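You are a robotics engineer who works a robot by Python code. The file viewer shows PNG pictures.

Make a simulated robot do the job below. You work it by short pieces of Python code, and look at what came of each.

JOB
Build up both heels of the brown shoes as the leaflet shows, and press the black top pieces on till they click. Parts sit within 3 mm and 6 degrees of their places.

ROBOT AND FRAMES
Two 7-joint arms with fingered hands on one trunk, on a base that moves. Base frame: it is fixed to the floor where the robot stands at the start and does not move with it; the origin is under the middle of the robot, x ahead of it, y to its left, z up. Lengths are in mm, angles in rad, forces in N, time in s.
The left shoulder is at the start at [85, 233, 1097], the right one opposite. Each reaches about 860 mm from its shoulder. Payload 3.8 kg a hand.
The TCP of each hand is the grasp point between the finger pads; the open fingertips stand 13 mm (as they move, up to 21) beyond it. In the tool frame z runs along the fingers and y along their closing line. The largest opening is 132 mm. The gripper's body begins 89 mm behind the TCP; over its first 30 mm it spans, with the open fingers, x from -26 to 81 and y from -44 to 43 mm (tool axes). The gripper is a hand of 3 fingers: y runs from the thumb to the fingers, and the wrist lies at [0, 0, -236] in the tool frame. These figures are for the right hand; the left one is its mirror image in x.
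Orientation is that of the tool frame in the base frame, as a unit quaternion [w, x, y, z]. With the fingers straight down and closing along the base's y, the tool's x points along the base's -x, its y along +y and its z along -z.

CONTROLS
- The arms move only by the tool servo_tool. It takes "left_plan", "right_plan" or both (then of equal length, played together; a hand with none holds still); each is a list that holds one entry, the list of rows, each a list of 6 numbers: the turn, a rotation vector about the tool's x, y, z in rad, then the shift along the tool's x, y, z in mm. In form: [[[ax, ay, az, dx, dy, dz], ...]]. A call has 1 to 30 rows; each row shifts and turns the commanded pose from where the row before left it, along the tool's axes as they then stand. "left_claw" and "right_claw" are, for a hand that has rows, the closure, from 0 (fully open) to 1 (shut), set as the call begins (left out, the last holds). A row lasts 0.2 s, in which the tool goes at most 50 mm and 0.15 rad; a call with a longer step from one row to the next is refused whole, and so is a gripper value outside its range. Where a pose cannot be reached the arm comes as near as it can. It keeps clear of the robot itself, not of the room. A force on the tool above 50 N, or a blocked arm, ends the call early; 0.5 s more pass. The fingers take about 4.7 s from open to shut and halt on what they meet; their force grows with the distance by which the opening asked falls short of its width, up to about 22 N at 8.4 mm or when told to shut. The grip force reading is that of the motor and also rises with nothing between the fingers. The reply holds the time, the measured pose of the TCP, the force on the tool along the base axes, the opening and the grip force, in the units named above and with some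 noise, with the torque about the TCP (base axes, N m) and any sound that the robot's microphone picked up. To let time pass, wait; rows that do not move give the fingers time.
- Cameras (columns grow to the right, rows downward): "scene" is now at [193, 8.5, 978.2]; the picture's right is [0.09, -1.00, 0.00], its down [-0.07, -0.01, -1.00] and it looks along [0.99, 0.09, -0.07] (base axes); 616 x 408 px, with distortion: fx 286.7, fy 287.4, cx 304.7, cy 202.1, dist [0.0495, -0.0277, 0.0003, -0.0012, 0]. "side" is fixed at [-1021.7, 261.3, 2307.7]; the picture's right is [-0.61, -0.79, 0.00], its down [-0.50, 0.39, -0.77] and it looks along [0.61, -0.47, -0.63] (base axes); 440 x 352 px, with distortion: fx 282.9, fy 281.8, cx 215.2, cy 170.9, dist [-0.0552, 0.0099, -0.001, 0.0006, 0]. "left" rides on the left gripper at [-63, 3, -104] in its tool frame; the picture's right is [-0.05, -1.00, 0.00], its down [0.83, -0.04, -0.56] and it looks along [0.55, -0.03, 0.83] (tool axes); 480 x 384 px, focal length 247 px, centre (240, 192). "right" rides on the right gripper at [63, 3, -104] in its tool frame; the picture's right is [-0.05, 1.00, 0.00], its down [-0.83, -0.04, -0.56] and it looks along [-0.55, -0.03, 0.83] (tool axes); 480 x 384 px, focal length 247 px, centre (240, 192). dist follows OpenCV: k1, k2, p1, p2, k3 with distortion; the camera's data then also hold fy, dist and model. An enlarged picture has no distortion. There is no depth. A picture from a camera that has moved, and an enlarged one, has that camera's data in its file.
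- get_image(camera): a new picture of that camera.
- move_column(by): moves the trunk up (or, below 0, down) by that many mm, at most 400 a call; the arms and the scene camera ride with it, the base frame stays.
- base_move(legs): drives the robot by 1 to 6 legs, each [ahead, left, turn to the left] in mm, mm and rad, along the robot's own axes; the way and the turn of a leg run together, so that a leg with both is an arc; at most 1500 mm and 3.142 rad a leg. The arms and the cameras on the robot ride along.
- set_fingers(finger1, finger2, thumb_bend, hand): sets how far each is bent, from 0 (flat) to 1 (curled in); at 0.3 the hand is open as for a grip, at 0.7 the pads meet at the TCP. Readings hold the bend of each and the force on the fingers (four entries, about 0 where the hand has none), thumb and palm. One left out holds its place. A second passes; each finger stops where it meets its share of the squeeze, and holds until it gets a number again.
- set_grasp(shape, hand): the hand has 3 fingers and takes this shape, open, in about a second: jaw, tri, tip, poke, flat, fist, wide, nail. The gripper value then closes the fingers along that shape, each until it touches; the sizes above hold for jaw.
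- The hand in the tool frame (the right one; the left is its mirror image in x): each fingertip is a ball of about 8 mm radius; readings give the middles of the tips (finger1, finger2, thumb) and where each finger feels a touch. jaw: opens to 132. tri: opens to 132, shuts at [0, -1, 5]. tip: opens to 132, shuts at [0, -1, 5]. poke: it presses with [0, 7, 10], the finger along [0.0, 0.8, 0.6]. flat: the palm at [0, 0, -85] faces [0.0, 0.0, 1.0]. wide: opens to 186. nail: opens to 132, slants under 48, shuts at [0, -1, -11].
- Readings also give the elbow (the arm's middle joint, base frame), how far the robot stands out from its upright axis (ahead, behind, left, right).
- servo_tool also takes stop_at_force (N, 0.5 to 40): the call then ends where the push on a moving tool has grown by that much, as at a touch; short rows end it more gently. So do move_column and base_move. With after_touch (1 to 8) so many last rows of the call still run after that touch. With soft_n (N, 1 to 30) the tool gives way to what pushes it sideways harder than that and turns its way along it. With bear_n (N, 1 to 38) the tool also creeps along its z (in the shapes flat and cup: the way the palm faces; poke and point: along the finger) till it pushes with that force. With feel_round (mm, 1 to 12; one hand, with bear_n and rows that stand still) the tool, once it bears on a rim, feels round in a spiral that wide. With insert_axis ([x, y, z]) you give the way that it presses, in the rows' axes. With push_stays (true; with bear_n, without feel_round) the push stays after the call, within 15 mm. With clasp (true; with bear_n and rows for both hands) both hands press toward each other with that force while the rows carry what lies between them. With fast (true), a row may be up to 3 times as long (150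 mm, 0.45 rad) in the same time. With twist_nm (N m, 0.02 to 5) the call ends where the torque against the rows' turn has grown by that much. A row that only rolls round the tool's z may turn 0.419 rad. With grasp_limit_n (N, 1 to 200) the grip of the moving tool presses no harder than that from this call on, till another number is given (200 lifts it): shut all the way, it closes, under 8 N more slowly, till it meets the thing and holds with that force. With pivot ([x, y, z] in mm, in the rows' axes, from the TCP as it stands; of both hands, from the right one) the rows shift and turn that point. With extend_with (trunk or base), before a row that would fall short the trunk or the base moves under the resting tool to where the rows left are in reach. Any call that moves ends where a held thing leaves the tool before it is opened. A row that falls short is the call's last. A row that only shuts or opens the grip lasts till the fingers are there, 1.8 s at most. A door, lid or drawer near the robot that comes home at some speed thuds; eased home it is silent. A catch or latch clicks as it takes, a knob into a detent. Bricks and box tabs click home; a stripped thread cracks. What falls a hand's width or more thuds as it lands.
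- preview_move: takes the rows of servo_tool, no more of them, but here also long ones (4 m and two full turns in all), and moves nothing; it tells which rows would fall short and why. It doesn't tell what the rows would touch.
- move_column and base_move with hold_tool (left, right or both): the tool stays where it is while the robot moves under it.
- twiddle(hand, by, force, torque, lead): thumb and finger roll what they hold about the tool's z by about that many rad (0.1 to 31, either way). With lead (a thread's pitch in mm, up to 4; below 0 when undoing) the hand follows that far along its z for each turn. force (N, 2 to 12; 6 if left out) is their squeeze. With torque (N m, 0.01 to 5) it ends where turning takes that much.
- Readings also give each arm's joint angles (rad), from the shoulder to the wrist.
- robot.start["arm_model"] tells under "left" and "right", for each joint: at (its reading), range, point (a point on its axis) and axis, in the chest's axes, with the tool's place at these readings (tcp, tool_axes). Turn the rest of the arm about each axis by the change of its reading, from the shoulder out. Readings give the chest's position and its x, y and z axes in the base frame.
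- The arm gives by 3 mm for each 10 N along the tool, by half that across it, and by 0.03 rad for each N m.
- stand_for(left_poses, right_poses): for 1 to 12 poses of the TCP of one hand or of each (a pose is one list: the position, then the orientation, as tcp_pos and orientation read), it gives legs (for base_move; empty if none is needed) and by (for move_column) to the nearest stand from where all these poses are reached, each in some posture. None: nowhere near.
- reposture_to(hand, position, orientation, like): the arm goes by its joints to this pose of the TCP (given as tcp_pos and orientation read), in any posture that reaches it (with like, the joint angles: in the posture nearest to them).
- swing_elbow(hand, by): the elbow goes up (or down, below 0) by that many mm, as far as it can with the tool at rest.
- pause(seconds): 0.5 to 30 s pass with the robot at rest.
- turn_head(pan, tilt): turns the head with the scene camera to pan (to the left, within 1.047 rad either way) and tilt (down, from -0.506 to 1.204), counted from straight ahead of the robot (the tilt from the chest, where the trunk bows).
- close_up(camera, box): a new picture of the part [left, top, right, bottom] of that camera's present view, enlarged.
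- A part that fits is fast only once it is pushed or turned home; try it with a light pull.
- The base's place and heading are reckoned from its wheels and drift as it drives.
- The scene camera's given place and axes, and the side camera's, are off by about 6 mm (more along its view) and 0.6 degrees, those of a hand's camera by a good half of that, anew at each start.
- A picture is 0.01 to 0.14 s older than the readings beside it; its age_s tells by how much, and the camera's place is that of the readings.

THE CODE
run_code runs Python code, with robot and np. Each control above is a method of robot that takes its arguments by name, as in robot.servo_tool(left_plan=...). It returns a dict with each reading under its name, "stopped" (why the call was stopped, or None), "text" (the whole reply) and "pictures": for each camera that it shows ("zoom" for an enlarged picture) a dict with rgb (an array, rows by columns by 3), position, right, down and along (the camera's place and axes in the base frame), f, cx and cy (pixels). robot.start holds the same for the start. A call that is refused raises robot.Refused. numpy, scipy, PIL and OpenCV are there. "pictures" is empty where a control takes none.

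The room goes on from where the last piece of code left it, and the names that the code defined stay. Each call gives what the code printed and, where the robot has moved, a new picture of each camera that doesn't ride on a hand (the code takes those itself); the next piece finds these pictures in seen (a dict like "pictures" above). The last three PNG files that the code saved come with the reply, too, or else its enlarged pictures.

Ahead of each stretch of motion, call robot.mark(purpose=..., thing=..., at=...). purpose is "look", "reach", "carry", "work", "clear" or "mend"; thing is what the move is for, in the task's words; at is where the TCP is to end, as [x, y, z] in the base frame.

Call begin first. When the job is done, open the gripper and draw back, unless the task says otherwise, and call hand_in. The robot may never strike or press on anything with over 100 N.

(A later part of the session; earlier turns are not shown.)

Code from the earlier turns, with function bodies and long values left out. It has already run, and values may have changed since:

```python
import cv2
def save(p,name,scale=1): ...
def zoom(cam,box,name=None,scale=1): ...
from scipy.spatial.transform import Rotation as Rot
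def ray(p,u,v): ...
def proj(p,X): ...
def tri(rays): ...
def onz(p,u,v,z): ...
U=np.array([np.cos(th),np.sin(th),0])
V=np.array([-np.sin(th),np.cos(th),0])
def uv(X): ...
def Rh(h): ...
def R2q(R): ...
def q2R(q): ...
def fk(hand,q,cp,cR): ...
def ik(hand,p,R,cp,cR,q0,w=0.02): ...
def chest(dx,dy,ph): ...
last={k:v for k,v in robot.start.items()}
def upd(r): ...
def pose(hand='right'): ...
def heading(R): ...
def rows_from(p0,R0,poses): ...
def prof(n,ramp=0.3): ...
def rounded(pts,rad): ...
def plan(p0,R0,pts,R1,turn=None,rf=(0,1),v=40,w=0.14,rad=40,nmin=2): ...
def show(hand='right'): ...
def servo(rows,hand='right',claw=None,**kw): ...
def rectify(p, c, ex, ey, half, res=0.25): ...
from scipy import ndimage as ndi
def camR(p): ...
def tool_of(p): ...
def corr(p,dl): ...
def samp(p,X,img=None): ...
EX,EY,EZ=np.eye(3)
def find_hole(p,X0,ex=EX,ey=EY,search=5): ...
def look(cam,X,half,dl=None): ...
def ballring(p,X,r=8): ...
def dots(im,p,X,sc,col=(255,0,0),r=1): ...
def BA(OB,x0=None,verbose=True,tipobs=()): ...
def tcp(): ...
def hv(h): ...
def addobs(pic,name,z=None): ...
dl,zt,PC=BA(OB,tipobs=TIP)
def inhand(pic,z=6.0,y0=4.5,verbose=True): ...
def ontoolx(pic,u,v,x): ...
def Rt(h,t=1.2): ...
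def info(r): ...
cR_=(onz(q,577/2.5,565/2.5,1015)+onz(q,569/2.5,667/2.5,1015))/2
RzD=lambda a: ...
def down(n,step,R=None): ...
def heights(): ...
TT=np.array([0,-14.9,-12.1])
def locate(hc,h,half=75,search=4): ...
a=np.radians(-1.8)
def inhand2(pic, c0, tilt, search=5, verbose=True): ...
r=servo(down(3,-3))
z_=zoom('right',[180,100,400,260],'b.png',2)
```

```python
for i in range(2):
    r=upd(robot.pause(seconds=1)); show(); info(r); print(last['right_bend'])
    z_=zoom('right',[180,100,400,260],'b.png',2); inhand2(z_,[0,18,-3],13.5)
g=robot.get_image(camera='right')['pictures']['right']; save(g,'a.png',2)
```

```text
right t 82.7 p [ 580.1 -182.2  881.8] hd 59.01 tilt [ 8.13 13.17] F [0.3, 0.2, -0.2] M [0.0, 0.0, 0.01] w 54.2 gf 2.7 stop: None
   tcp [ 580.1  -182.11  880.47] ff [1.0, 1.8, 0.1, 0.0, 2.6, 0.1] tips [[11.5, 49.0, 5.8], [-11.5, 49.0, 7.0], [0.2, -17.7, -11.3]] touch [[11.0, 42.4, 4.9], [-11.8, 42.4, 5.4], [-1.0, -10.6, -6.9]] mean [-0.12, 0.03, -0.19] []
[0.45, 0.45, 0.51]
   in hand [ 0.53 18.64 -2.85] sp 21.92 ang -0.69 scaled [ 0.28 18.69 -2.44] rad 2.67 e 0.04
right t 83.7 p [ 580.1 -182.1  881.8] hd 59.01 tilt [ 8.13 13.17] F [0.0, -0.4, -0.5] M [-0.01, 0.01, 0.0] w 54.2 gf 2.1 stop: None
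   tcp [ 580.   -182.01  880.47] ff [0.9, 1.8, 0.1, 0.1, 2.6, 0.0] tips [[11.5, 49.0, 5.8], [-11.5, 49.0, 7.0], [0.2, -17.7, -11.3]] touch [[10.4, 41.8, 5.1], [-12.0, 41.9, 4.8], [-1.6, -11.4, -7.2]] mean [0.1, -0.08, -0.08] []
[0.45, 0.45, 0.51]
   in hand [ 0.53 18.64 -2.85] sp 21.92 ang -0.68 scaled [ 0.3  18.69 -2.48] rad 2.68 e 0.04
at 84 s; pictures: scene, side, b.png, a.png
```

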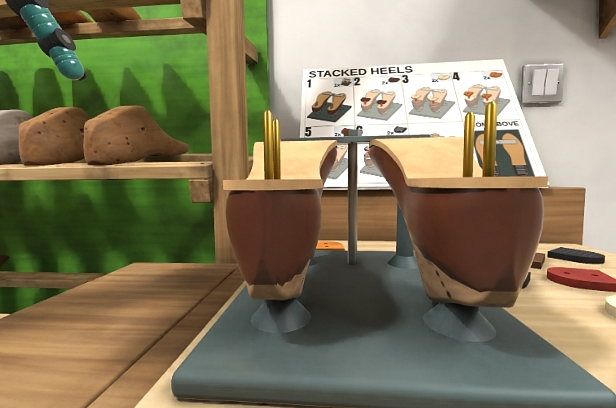

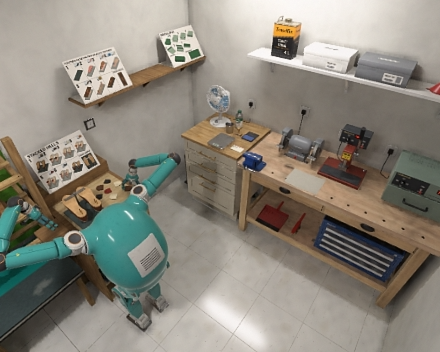

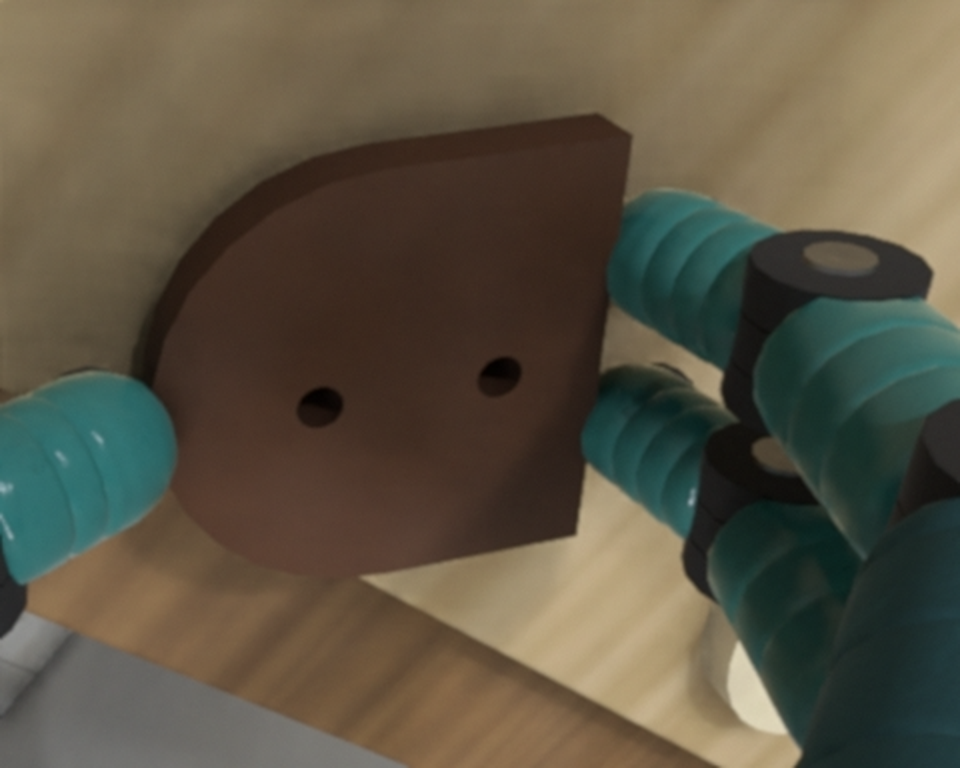

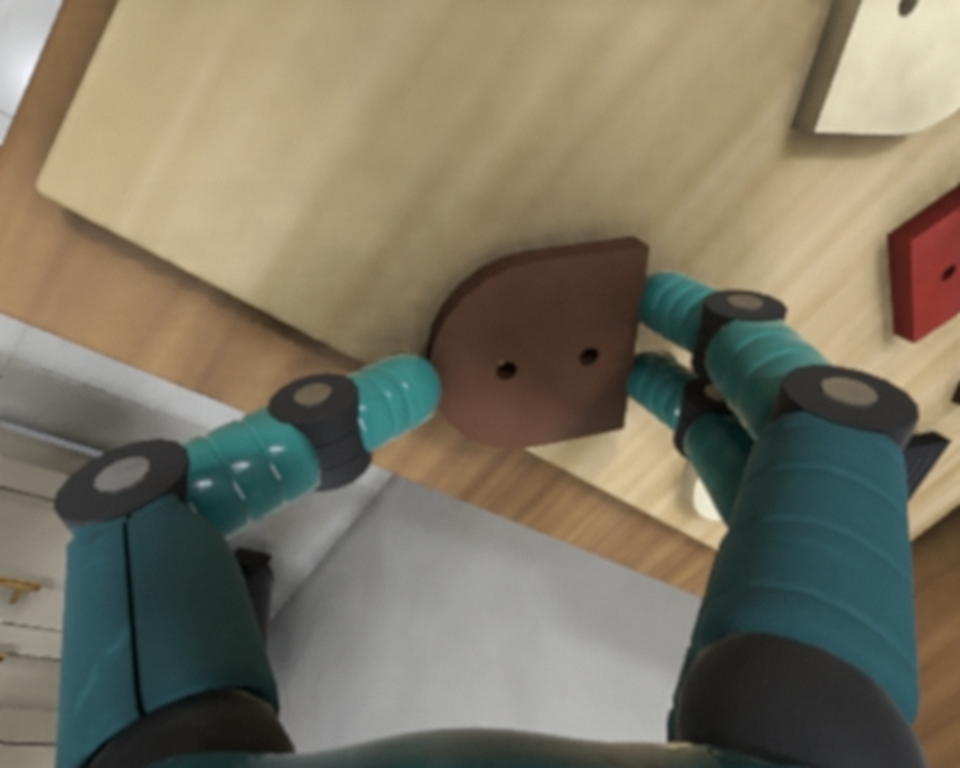

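```python
ch,ang=inhand2(z_,[0,18,-3],13.5)
Rg=Rt(15.3,13.5); tgt=cR_-45*V; tgt[2]=1037; T=tgt-Rg@ch
p,R=tcp()
rows=plan(p,R,[p+35*V+[0,0,35],T-50*V,T],Rg,v=20,rad=60)
print(len(rows),robot.preview_move(right_plan=[rows])['text'])
r=servo(rows); info(r)
C1=zoom('right',[180,100,400,260]); inhand2(C1,ch,13.5)
C1p=look('right',cR_,55,dl); save(C1p,'a.png',2)
C1s=look('scene',tgt+[-5,20,-20],75); save(C1s,'b.png',2)
C1l=look('left',tgt+[0,0,-25],40); save(C1l,'c.png',2.5)
```

```text
in hand [ 0.53 18.64 -2.85] sp 21.92 ang -0.68 scaled [ 0.3  18.69 -2.48] rad 2.68 e 0.04
20 every row is in reach
right fingertips at the last pose, as now bent (base frame): [[517.0, 66.0, 1037.0], [523.0, 43.0, 1036.0], [454.0, 37.0, 1038.0]]
right t 87.9 p [ 472.3   42.2 1029.8] hd 15.37 tilt [12.75  3.59] F [-0.4, -0.5, 0.2] M [0.02, 0.01, 0.03] w 54.2 gf 2.4 stop: None
   tcp [ 474.58   42.37 1030.8 ] ff [1.0, 1.8, 0.0, 0.0, 2.6, 0.1] tips [[11.5, 49.0, 5.8], [-11.5, 49.0, 7.0], [0.2, -17.7, -11.3]] touch [[10.9, 42.1, 5.3], [-12.5, 42.6, 4.8], [-1.5, -11.1, -6.9]] mean None []
   in hand [ 0.32 18.71 -2.47] sp 21.98 ang -0.64 scaled [ 0.26 18.72 -2.38] rad 2.69 e 0.06
at 88 s; pictures: scene, side, a.png, b.png, c.png
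```

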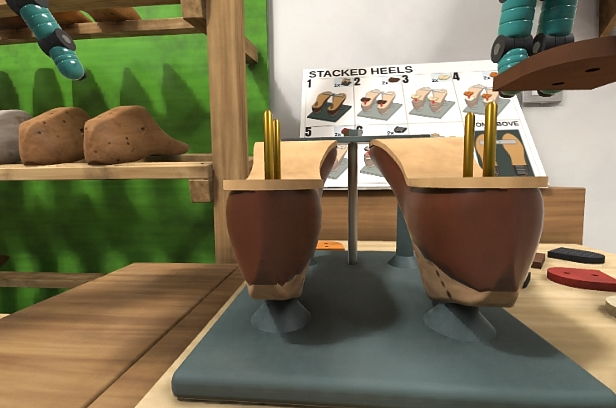

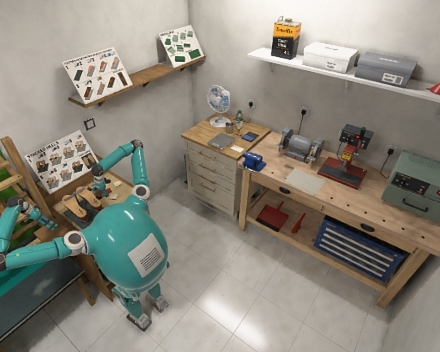

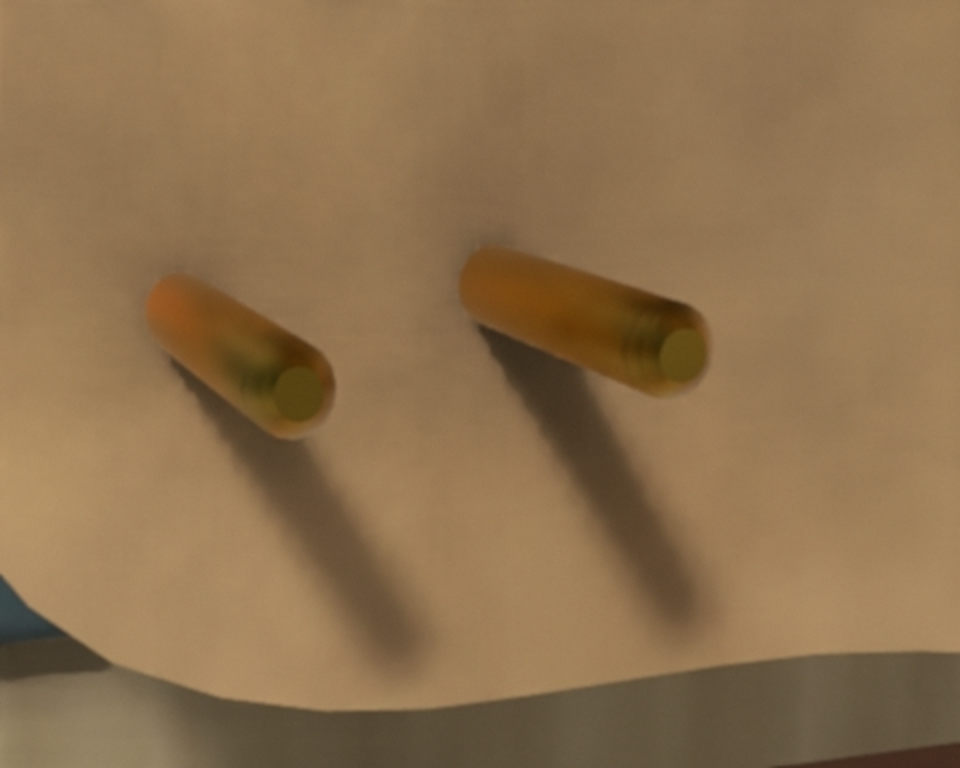

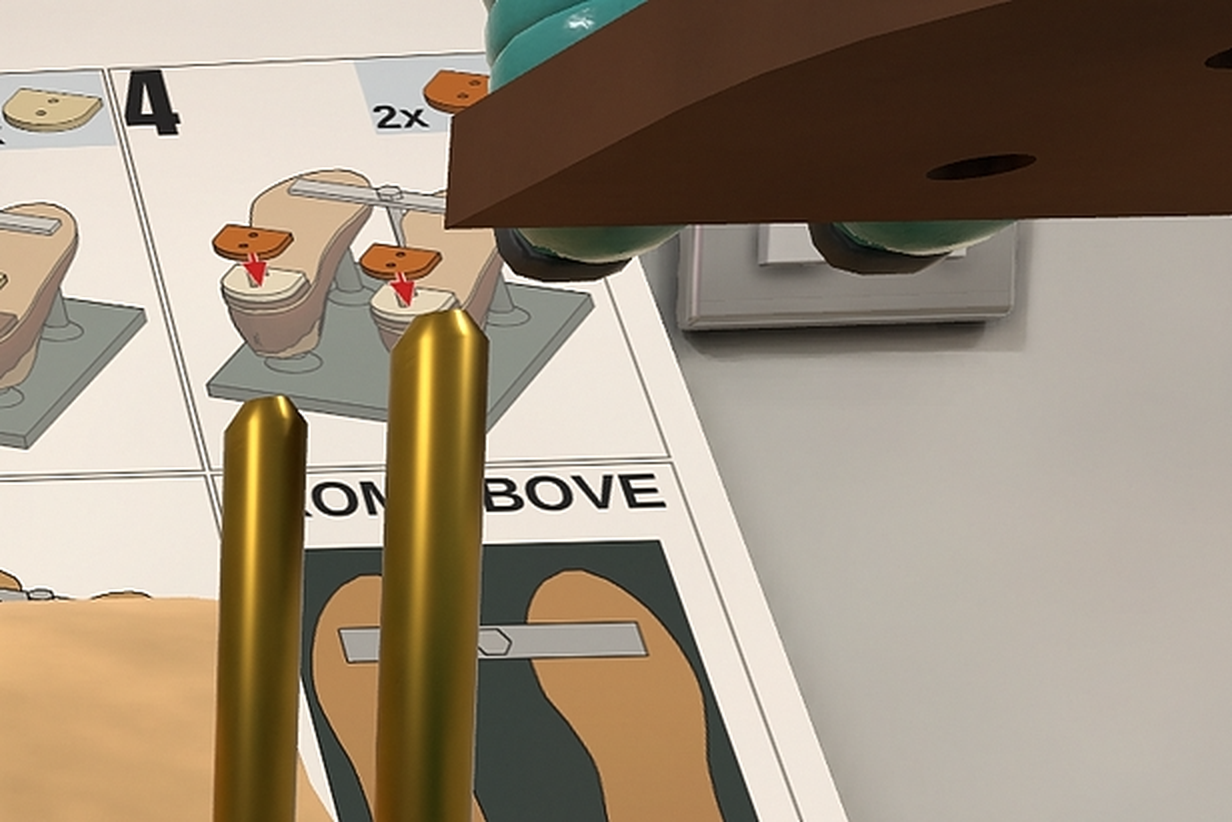

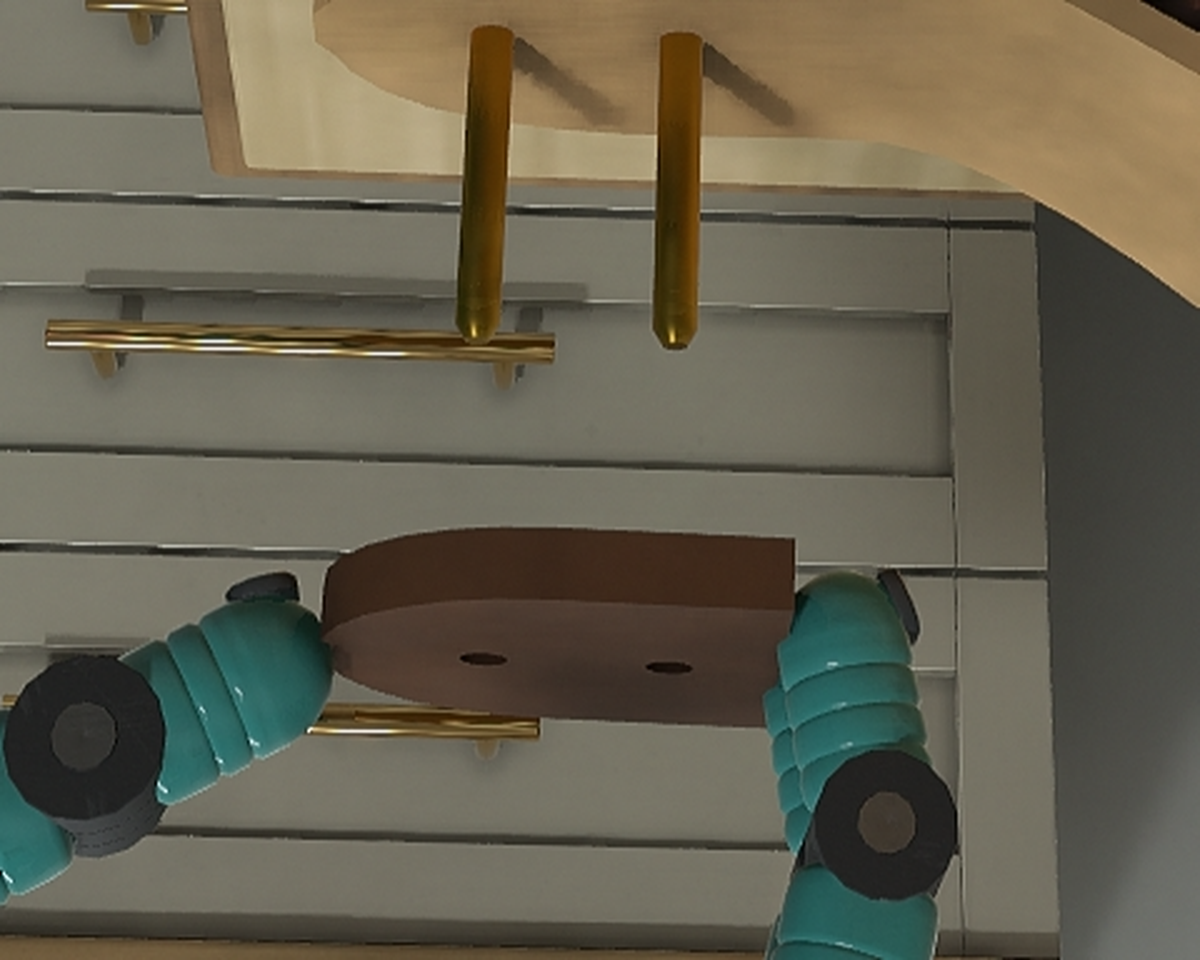

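```python
q=corr(C1p,dl)
a_=onz(q,298/2,393/2,1015); b_=onz(q,682/2,355/2,1015); s=22/np.linalg.norm(a_-b_); o=q['position']
a_,b_=o+(a_-o)*s,o+(b_-o)*s; print(a_,b_,(a_+b_)/2,np.degrees(np.arctan2(*(b_-a_)[1::-1])))
print('bases',onz(q,178/2,309/2,a_[2]-37),onz(q,492/2,286/2,a_[2]-37))
tp,tR=tool_of(C1); ch,ang=inhand2(C1,ch,13.5); hw=tp+tR@ch; print('holes',hw,heading(tR)+ang)
pinc=(a_+b_)/2; print('rel',uv(hw-pinc))
def anchor(pic,X,u):
    o,d=ray(pic,*u); q=dict(pic); q['position']=X-d*np.linalg.norm(X-o); return q
ql=anchor(C1l,b_,(675/2.5,346/2.5)); qs=anchor(C1s,b_,(268/2,398/2))
print('check rear pin',proj(ql,a_)*2.5,proj(qs,a_)*2)
o1,d1=ray(ql,668/2.5,667/2.5); X,e=tri([(o1-[0,0,8],d1),ray(qs,981/2,167/2)]); print('front hole bottom rel',uv(X-b_),e)
```

```text
[ 467.39   88.41 1014.08] [ 488.63   94.13 1014.08] [ 478.01   91.27 1014.08] 15.093754833242409
bases [467.17  88.46 977.08] [488.78  93.92 977.08]
   in hand [ 0.32 18.71 -2.47] sp 21.98 ang -0.64 scaled [ 0.26 18.72 -2.38] rad 2.69 e 0.06
holes [ 491.55   47.28 1037.44] 14.684912543090196
rel [  1.45 -46.    23.36]
check rear pin [474.18 338.54] [434.82 314.98]
front hole bottom rel [  1.62 -46.98  14.48] [0.6, 0.6]
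at 88 s; pictures: none, as the robot has not moved
```

```python
PINS={'R':(a_,b_)}
def nudge(du,dv,dz,dh=0,v=12,nmin=2,**kw):
    p,R=tcp(); R1=RzD(dh)@R; hw=p+R@ch; T=hw+du*U+dv*V+dz*EZ-R1@ch
    return servo(plan(p,R,[T],R1,v=v,nmin=nmin),**kw)
def plane_img(q,X,half,res):
    d=X-q['position']; d/=np.linalg.norm(d); ex=np.cross(d,EZ); ex/=np.linalg.norm(ex); ey=np.cross(d,ex)
    return rectify(q,X,ex,ey,half,res),ex,ey
TM={}
def set_ref(shoe,cam,q):
    TM[shoe,cam]=[plane_img(q,P-[0,0,1.2],3.0,0.05)[0] for P in PINS[shoe]]
    TM[shoe,cam,'off']=np.zeros(3)
def gold(im):
    im=im.astype(np.float32); return cv2.GaussianBlur(((im[...,0]+im[...,1])/2-im[...,2])/(im.sum(2)/3+25),(0,0),2)
def auto_anchor(shoe,cam,pic):
    q=dict(pic); q['position']=pic['position']+TM[shoe,cam,'off']; sh=[];sc=[]
    for P,T in zip(PINS[shoe],TM[shoe,cam]):
        im,ex,ey=plane_img(q,P-[0,0,1.2],6.0,0.05)
        sc.append(cv2.matchTemplate(gold(im),gold(T),cv2.TM_CCOEFF_NORMED))
    m=sc[0]+sc[1]; i,j=np.unravel_index(m.argmax(),m.shape); n=(m.shape[0]-1)/2
    s=((j-n)*ex+(i-n)*ey)*0.05; q['position']=q['position']-s
    print('   anchor',cam,'shift %.2f %.2f'%((j-n)*.05,(i-n)*.05),'score %.2f %.2f'%(sc[0][i,j],sc[1][i,j]))
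    return q
for cam,qq,pic in(('scene',qs,C1s),('left',ql,C1l)):
    set_ref('R',cam,qq); TM['R',cam,'off']=qq['position']-pic['position']
def ring(X,r,n=24): a=np.linspace(0,2*np.pi,n,endpoint=False); return X+r*(np.cos(a)[:,None]*EX+np.sin(a)[:,None]*EY)
def up(pic,sc): return cv2.resize(np.asarray(pic['rgb']).astype(np.uint8),None,fx=sc,fy=sc,interpolation=cv2.INTER_CUBIC)
def views(shoe,dz=0):
    c=sum(PINS[shoe])/2+[0,0,dz]
    return look('scene',c,75),look('left',c,40)
def rel(shoe,gap,draw=True):
    a,b=PINS[shoe]; ps,pl=views(shoe,gap-3); qs=auto_anchor(shoe,'scene',ps); ql=auto_anchor(shoe,'left',pl); out=[]
    ims,iml=up(ps,2),up(pl,2); ims=(255*(ims/255.)**0.6).astype(np.uint8)
    for P in (a,b):
        Xs,r1,e1=find_hole(qs,P+[0,0,gap],search=7); Xl,r2,e2=find_hole(ql,P+[0,0,gap+8],search=7)
        ds=Xs-qs['position']; dl_=Xl-ql['position']
        X,e=tri([(qs['position'],ds/np.linalg.norm(ds)),(ql['position']-[0,0,8],dl_/np.linalg.norm(dl_))]); out.append(uv(X-P))
        print('   hole rel',uv(X-P),e,'r %.2f %.2f e %.2f %.2f'%(r1,r2,e1,e2))
        dots(ims,qs,ring(Xs,2.75),2,(0,255,0)); dots(ims,qs,ring(P,1.4,12),2); dots(iml,ql,ring(Xl,2.75),2,(0,255,0)); dots(iml,ql,ring(P,1.4,12),2)
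    d=(out[0]+out[1])/2; an=np.degrees((out[1][1]-out[0][1])/22); print('   REL',d,'yaw %.2f pitch %.2f'%(an,np.degrees((out[1][2]-out[0][2])/22)))
    if draw: save(ims,'b.png'); save(iml[::-1,::-1].copy(),'c.png')
    return d,an
r=nudge(-1.5,46.5,-10.5,0.4)
d,an=rel('R',4)
```

```text
right t 89.8 p [ 459.7   86.1 1020.8] hd 15.81 tilt [12.83  3.57] F [0.0, 0.1, -1.2] M [0.0, 0.0, 0.0] w 54.2 gf 2.9 stop: None
   anchor scene shift 0.05 0.05 score 0.87 0.93
   anchor left shift 0.05 3.00 score 0.67 0.70
   hole rel [1.68 0.03 5.22] [0.75, 0.75] r 2.81 3.11 e 0.10 0.91
   hole rel [4.35 0.21 4.48] [1.0, 1.0] r 2.74 2.45 e 0.13 0.84
   REL [3.01 0.12 4.85] yaw 0.47 pitch -1.92
at 90 s; pictures: scene, side, b.png, c.png
```

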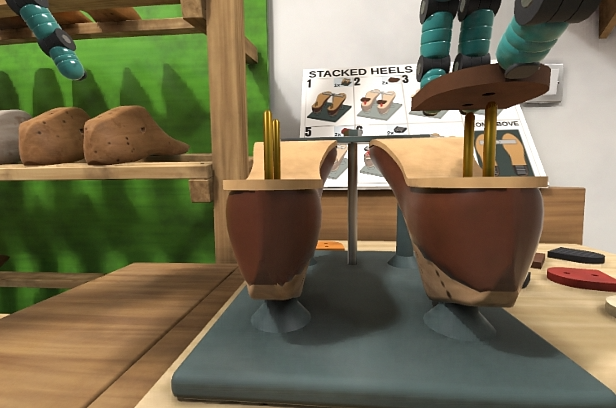

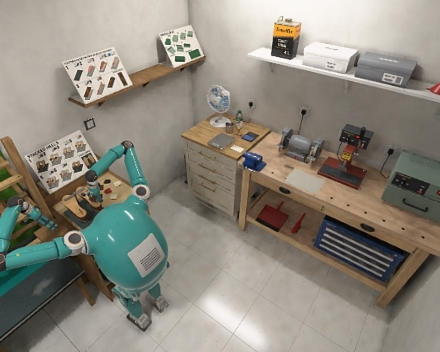

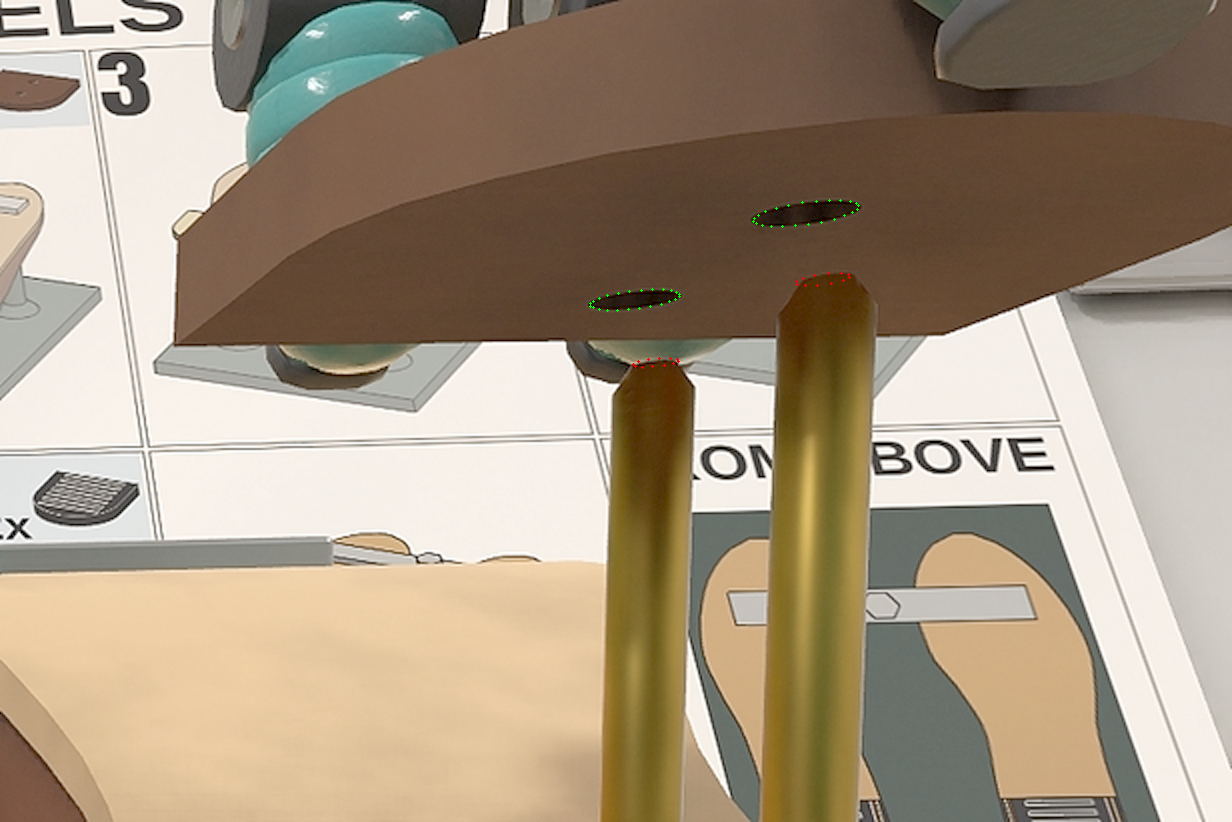

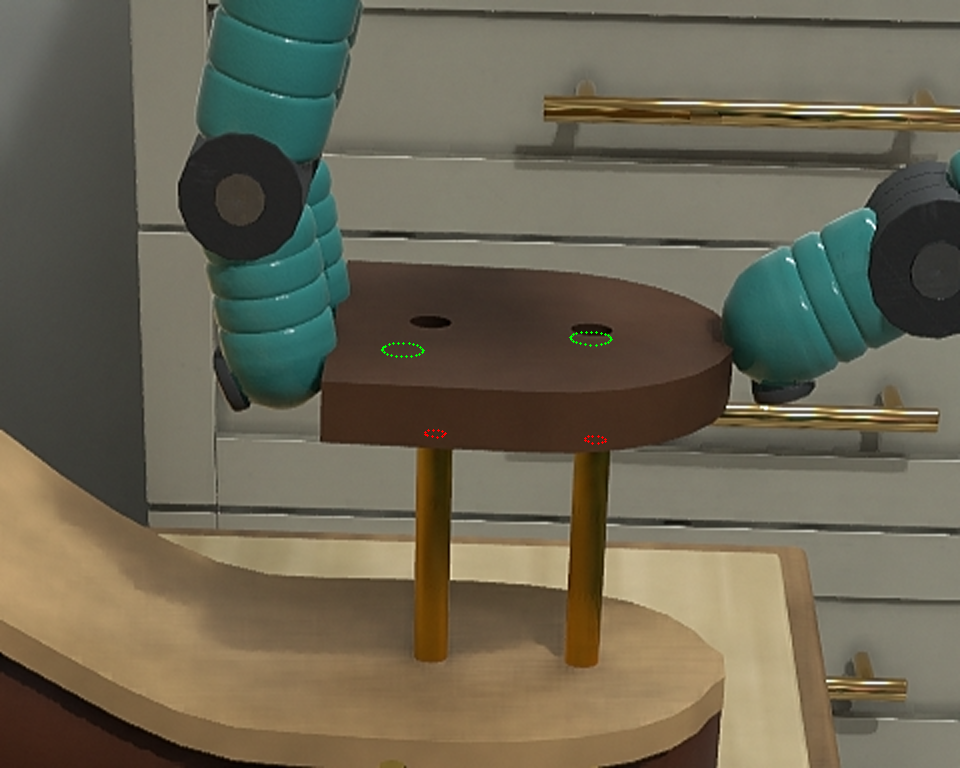

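```python
def shaft_anchor(shoe,pic,zrel=-10):
    q=dict(pic); q['position']=pic['position']+TM[shoe,'left','off']; sh=[]
    for P in PINS[shoe]:
        im,ex,ey=plane_img(q,P+[0,0,zrel],6.0,0.05); im=im.astype(float)[100:140].mean(0)
        gl=(im[:,0]/2+im[:,1]/2-im[:,2])/(im[:,0]/2+im[:,1]/2+5); G=ndi.gaussian_filter1d(gl,3,order=1)
        s=G[:-98]-G[98:]; j=s.argmax(); sh.append((j+49+0.5)*0.05-6)
    print('   shaft shift',np.array(sh)); q['position']=q['position']-np.mean(sh)*ex
    return q
def blob(q,X,half=6):
    im,ex,ey=plane_img(q,X,half+4,0.1); L=np.log(im.astype(float).sum(2)+15)
    s=ndi.gaussian_filter(L,(4,14))-ndi.gaussian_filter(L,(9,28)); g=(np.arange(L.shape[0])+.5)*0.1-half-4
    s[(abs(g[None])>half)|(abs(g[:,None])>3.2)]=1e9; i,j=np.unravel_index(s.argmin(),s.shape)
    return onz(q,*proj(q,X+g[j]*ex+g[i]*ey),X[2])
def rel(shoe,gap,draw=True):
    a,b=PINS[shoe]; ps,pl=views(shoe,gap-3); qs=auto_anchor(shoe,'scene',ps); ql=shaft_anchor(shoe,pl); out=[]
    ims,iml=up(ps,1.5),up(pl,2); ims=(255*(ims/255.)**0.6).astype(np.uint8)
    for P in (a,b):
        Xs,r1,e1=find_hole(qs,blob(qs,P+[0,0,gap]),search=0); Xl,r2,e2=find_hole(ql,blob(ql,P+[0,0,gap+8]),search=0)
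        ds=Xs-qs['position']; d2=Xl-ql['position']
        t=np.linalg.solve(np.array([ds[:2],-d2[:2]]).T,(ql['position']-qs['position'])[:2]); X=qs['position']+t[0]*ds; out.append(uv(X-P))
        print('   hole rel',uv(X-P),'r %.2f %.2f e %.2f %.2f'%(r1,r2,e1,e2))
        dots(ims,qs,ring(Xs,2.75),1.5,(0,255,0)); dots(ims,qs,ring(P,1.4,12),1.5); dots(iml,ql,ring(Xl,2.75),2,(0,255,0)); dots(iml,ql,ring(P-[0,0,10],2.5,12),2)
    d=(out[0]+out[1])/2; an=np.degrees((out[1][1]-out[0][1])/22); print('   REL',d,'yaw %.2f pitch %.2f'%(an,np.degrees((out[1][2]-out[0][2])/22)))
    if draw: save(ims,'b.png'); save(iml[::-1,::-1].copy(),'c.png')
    return d,an
d,an=rel('R',4)
p,R=tcp(); print(uv(p+R@ch-pinc)); p,R=pose(); print(uv(p+R@ch-pinc))
```

```text
anchor scene shift 0.05 0.05 score 0.88 0.93
   shaft shift [-0.27  0.08]
   hole rel [1.14 0.64 4.32] r 2.80 2.66 e 0.10 0.11
   hole rel [0.83 1.28 4.58] r 2.75 2.70 e 0.10 0.12
   REL [0.99 0.96 4.45] yaw 1.65 pitch 0.68
[-1.39  1.66 14.7 ]
[-1.38  0.26 13.38]
at 90 s; pictures: b.png, c.png
```

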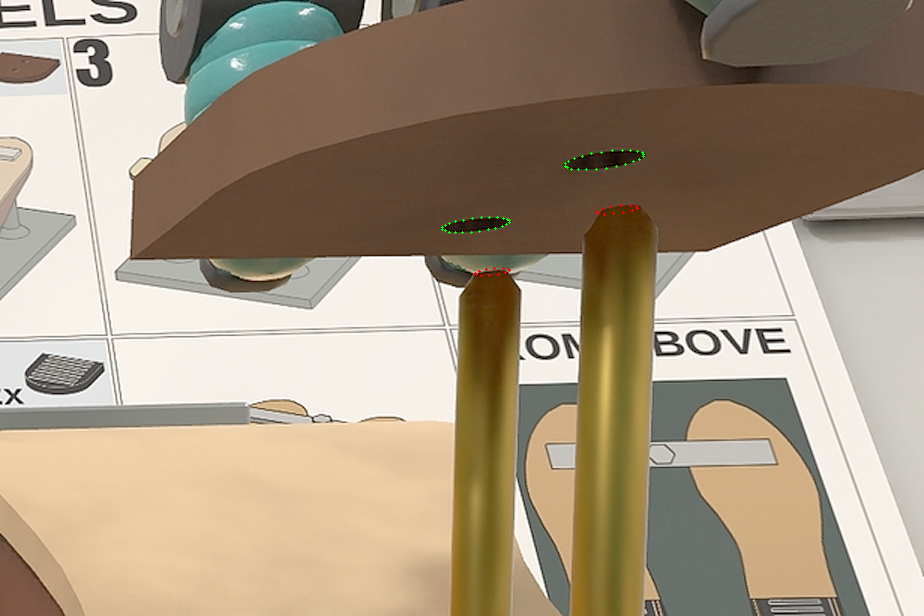

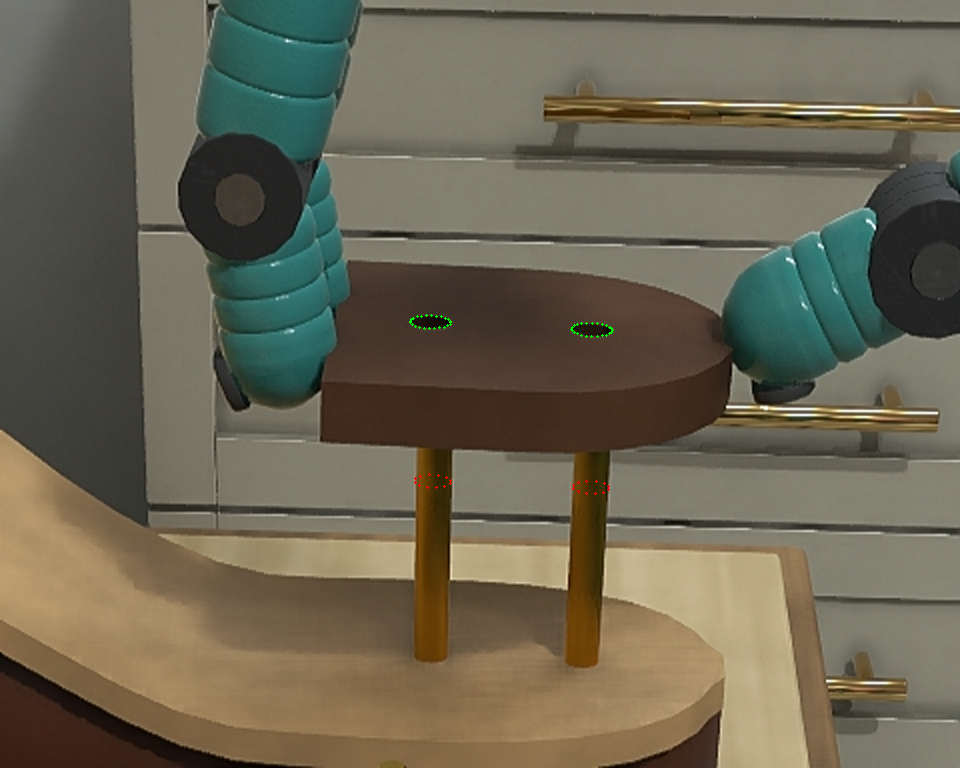

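```python
r=nudge(-d[0],-d[1],-3.2,-0.9)
d,an=rel('R',1.3)
```

```text
right t 90.3 p [ 458.9   85.8 1016.9] hd 14.87 tilt [12.84  3.63] F [-0.3, 0.6, 0.4] M [-0.04, -0.06, 0.0] w 54.2 gf 2.2 stop: None
   anchor scene shift 0.10 -0.10 score 0.81 0.87
   shaft shift [-0.22  0.08]
   hole rel [-0.12  0.09  1.38] r 2.81 2.69 e 0.13 0.14
   hole rel [-0.43  0.59  1.66] r 2.75 2.68 e 0.13 0.12
   REL [-0.28  0.34  1.52] yaw 1.31 pitch 0.72
at 90 s; pictures: scene, side, b.png, c.png
```

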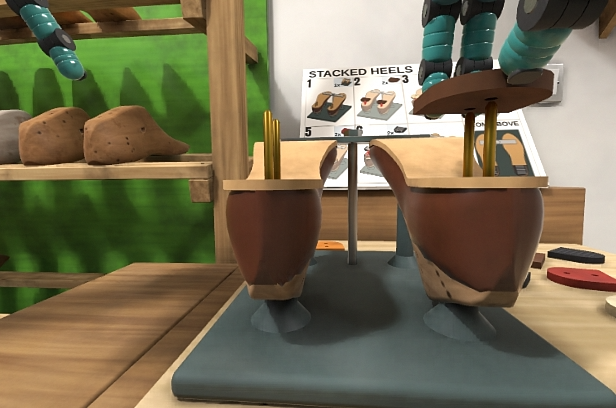

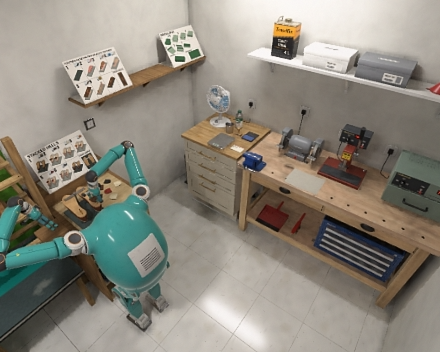

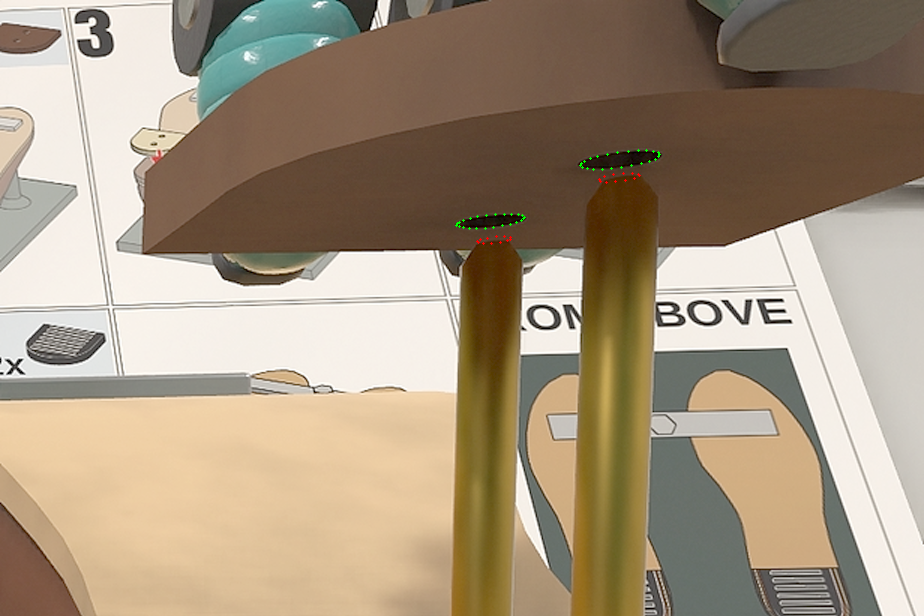

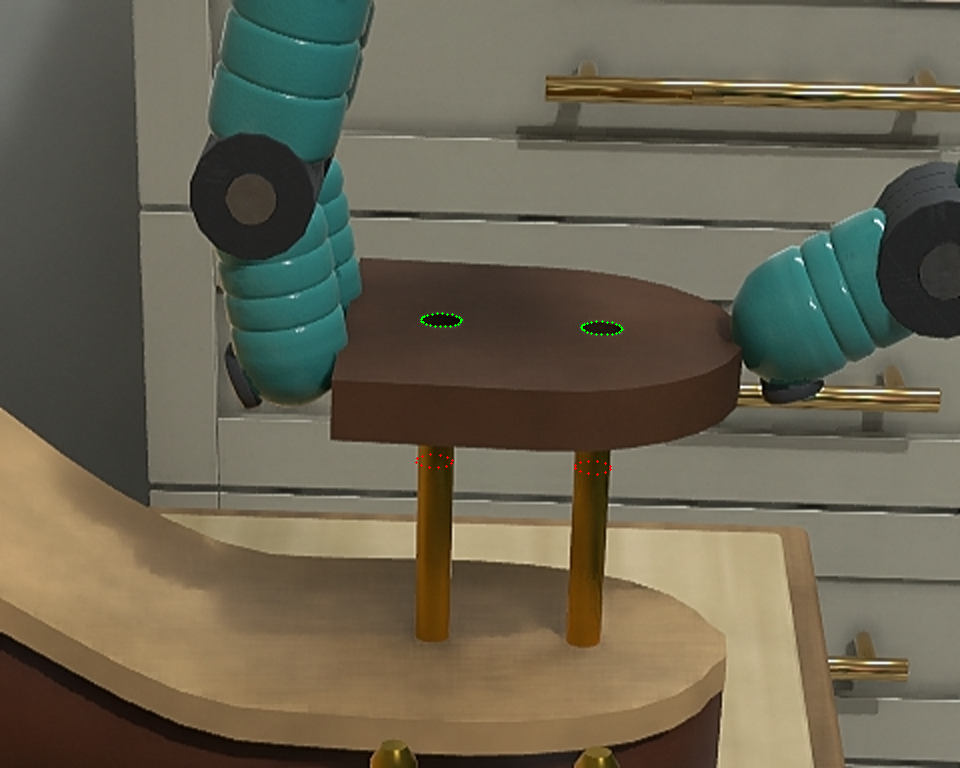

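```python
p,R=tcp()
first=[[0,0,0]+[float(x) for x in R.T@(0.25*U-0.25*V-1.5*EZ)]]
r=servo(first+down(3,1.5)+down(10,3)+down(3,1.5),stop_at_force=3); info(r)
print(uv(tcp()[0]-p))
ps,pl=views('R',-18); save(ps,'b.png',1.5); save(up(pl,2)[::-1,::-1].copy(),'c.png')
```

```text
right t 94.2 p [458.1  85.8 980.8] hd 14.90 tilt [13.02  3.49] F [0.0, 0.6, 1.0] M [0.01, -0.07, 0.02] w 54.2 gf 2.7 stop: stopped in row 17 (right hand): the force on the tool changed by as much as was asked; the commanded pose now lies on the row's line, as far along as the tool got
   tcp [458.1   86.3  981.69] ff [1.4, 2.4, 0.0, 0.0, 2.4, 0.0] tips [[11.5, 49.0, 5.8], [-11.5, 49.0, 7.0], [0.2, -17.7, -11.3]] touch [[12.0, 44.3, 7.0], [-10.7, 45.4, 8.2], [-0.8, -10.7, -7.2]] mean None ["stopped in row 17 (right hand): the force on the tool changed by as much as was asked; the commanded pose now lies on the row's line, as far along as the tool got"]
[  1.12  -0.68 -36.57]
at 94 s; pictures: scene, side, b.png, c.png
```

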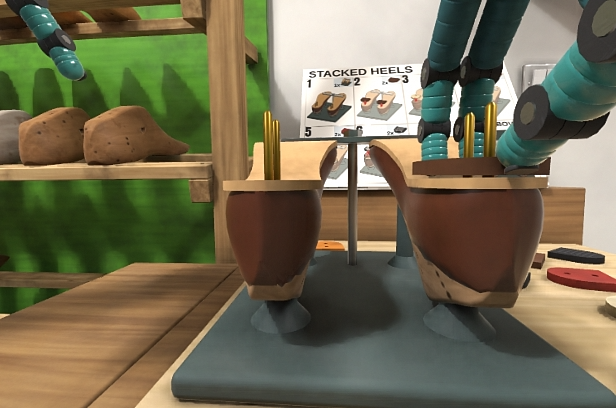

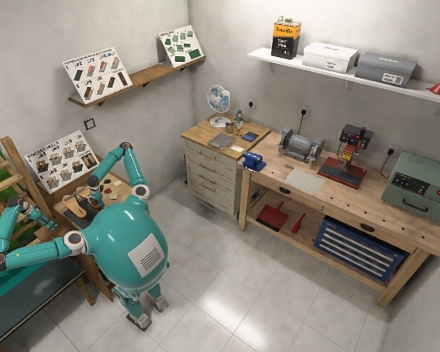

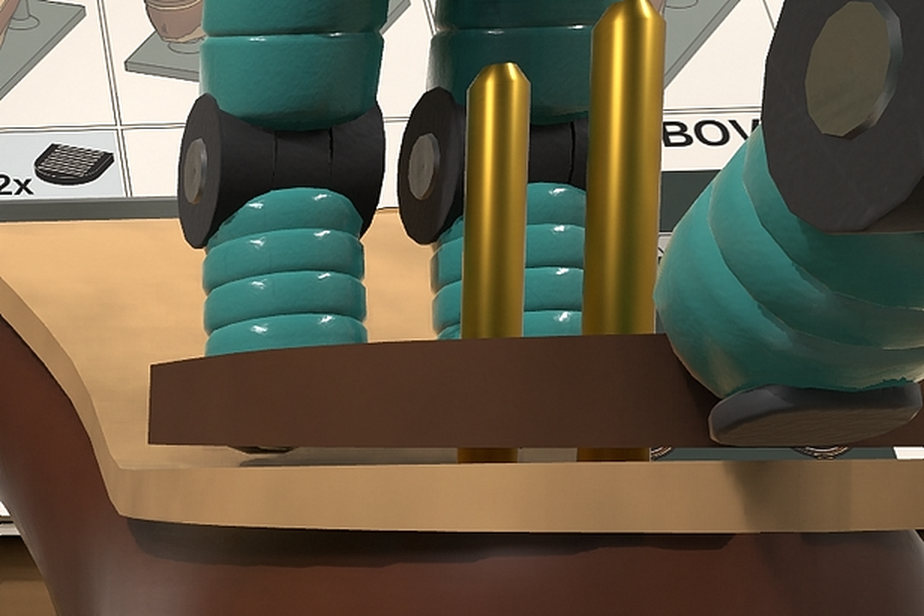

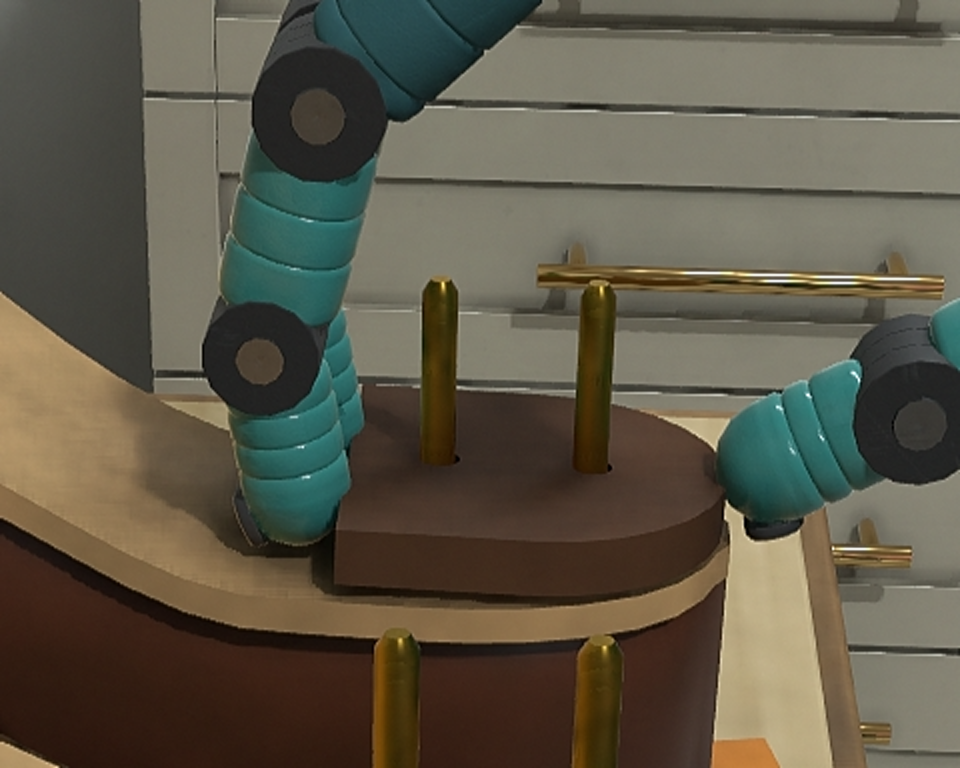

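```python
p,R=tcp()
robot.mark(purpose='clear',thing='brown heel piece',at=[float(p[0]),float(p[1]),1040])
r=upd(robot.set_fingers(finger1=0.39,finger2=0.39,hand='right')); show(); info(r); print(last['right_bend'])
ps,pl=views('R',-18); save(ps,'b.png',1.5); save(up(pl,2)[::-1,::-1].copy(),'c.png')
```

```text
right t 95.3 p [458.6  85.7 981.8] hd 14.87 tilt [12.84  3.63] F [-1.3, -1.3, 0.6] M [-0.03, -0.03, 0.0] w 62.5 gf 0.7 stop: None
   tcp [459.58  85.51 981.03] ff [0.3, 0.3, 0.0, 0.1, 0.6, 0.0] tips [[11.9, 56.6, 7.6], [-12.2, 59.7, 6.7], [0.2, -17.7, -11.3]] touch [[13.1, 62.5, 14.9], None, [-1.1, -11.3, -6.4]] mean [-0.73, -0.06, 0.29] []
[0.4, 0.39, 0.51]
at 95 s; pictures: scene, side, b.png, c.png
```

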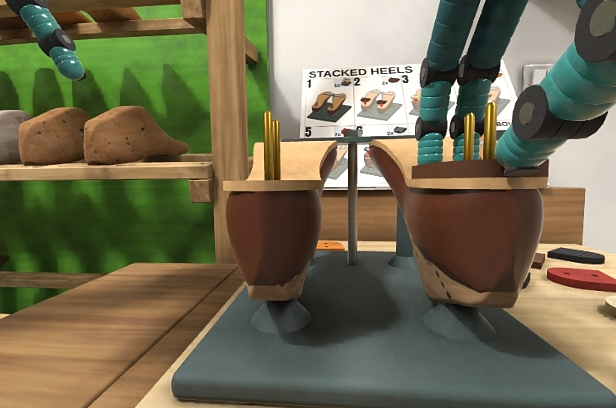

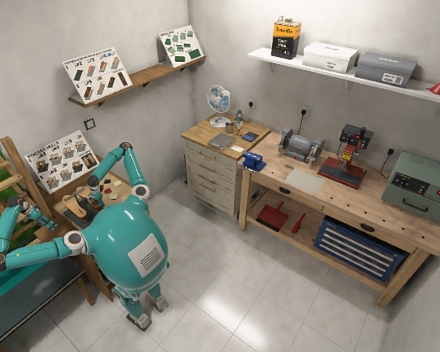

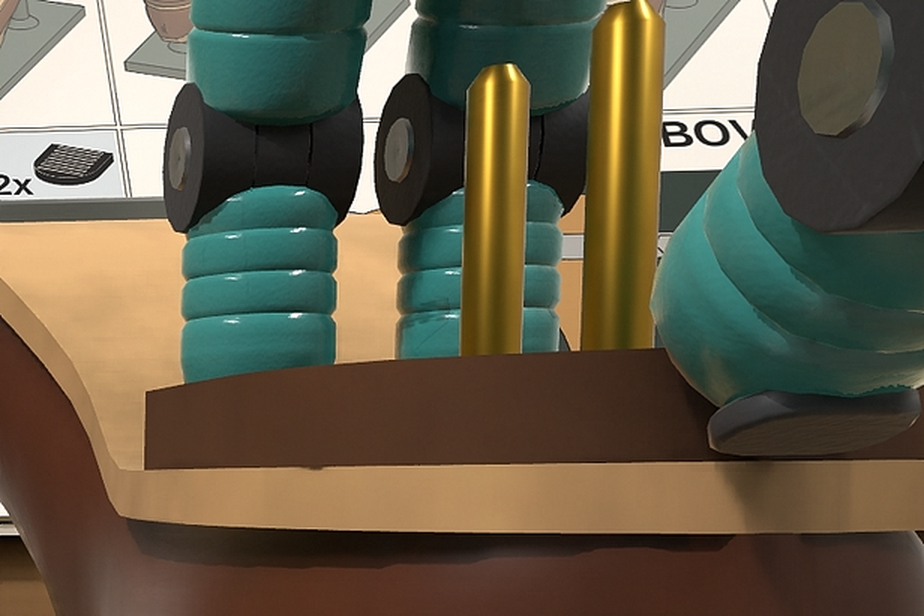

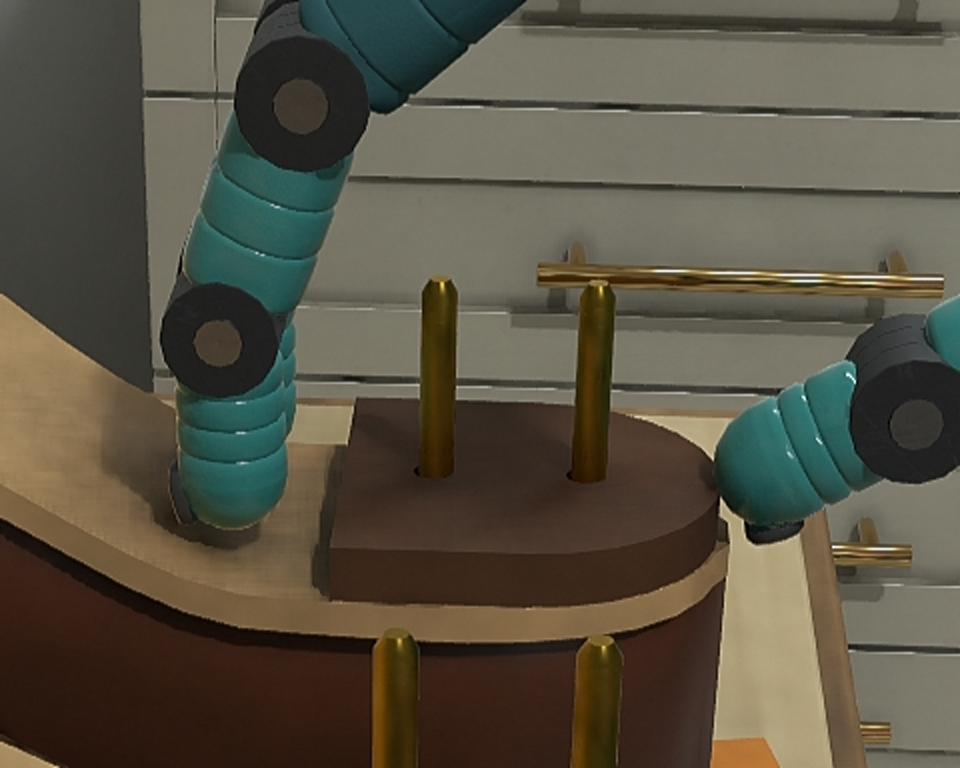

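```python
ZM=870.9; TILT=14.8
APEX={'br':31.2,'cr':29.4,'or':27.6,'rd':25.8,'bk':24.0}
def grasp_pose(hc,h,kind,tilt,gap=1.5):
    Rg=Rt(h,tilt); tc=hc-(APEX[kind]+8.5+gap)*hv(h); tc[2]=ZM+10; return tc-Rg@TT,Rg
def prev(rows):
    if len(rows)<=30: return robot.preview_move(right_plan=[rows])['text']
    p,R=np.zeros(3),np.eye(3); ps=[]
    for r_ in rows: p=p+R@np.array(r_[3:]); R=R@Rot.from_rotvec(r_[:3]).as_matrix(); ps.append((p,R))
    return robot.preview_move(right_plan=[rows_from(np.zeros(3),np.eye(3),ps[::-2][::-1])])['text']
x,y,h=PC['br2']; hc=np.array([x,y,zt[0]])
G,Rg=grasp_pose(hc,h,'br',TILT)
p,R=tcp()
rows=plan(p,R,[p-6*U+[0,0,62],p-110*V+40*U+[0,0,62],G+[0,0,90],G+[0,0,22]],Rg,rf=(0.1,0.97),v=45,w=0.147,rad=35)
print(len(rows),prev(rows))
```

```text
23 every row is in reach
right fingertips at the last pose, as now bent (base frame): [[733.0, -39.0, 903.0], [710.0, -32.0, 903.0], [751.0, 36.0, 901.0]]
at 95 s; pictures: scene, side
```

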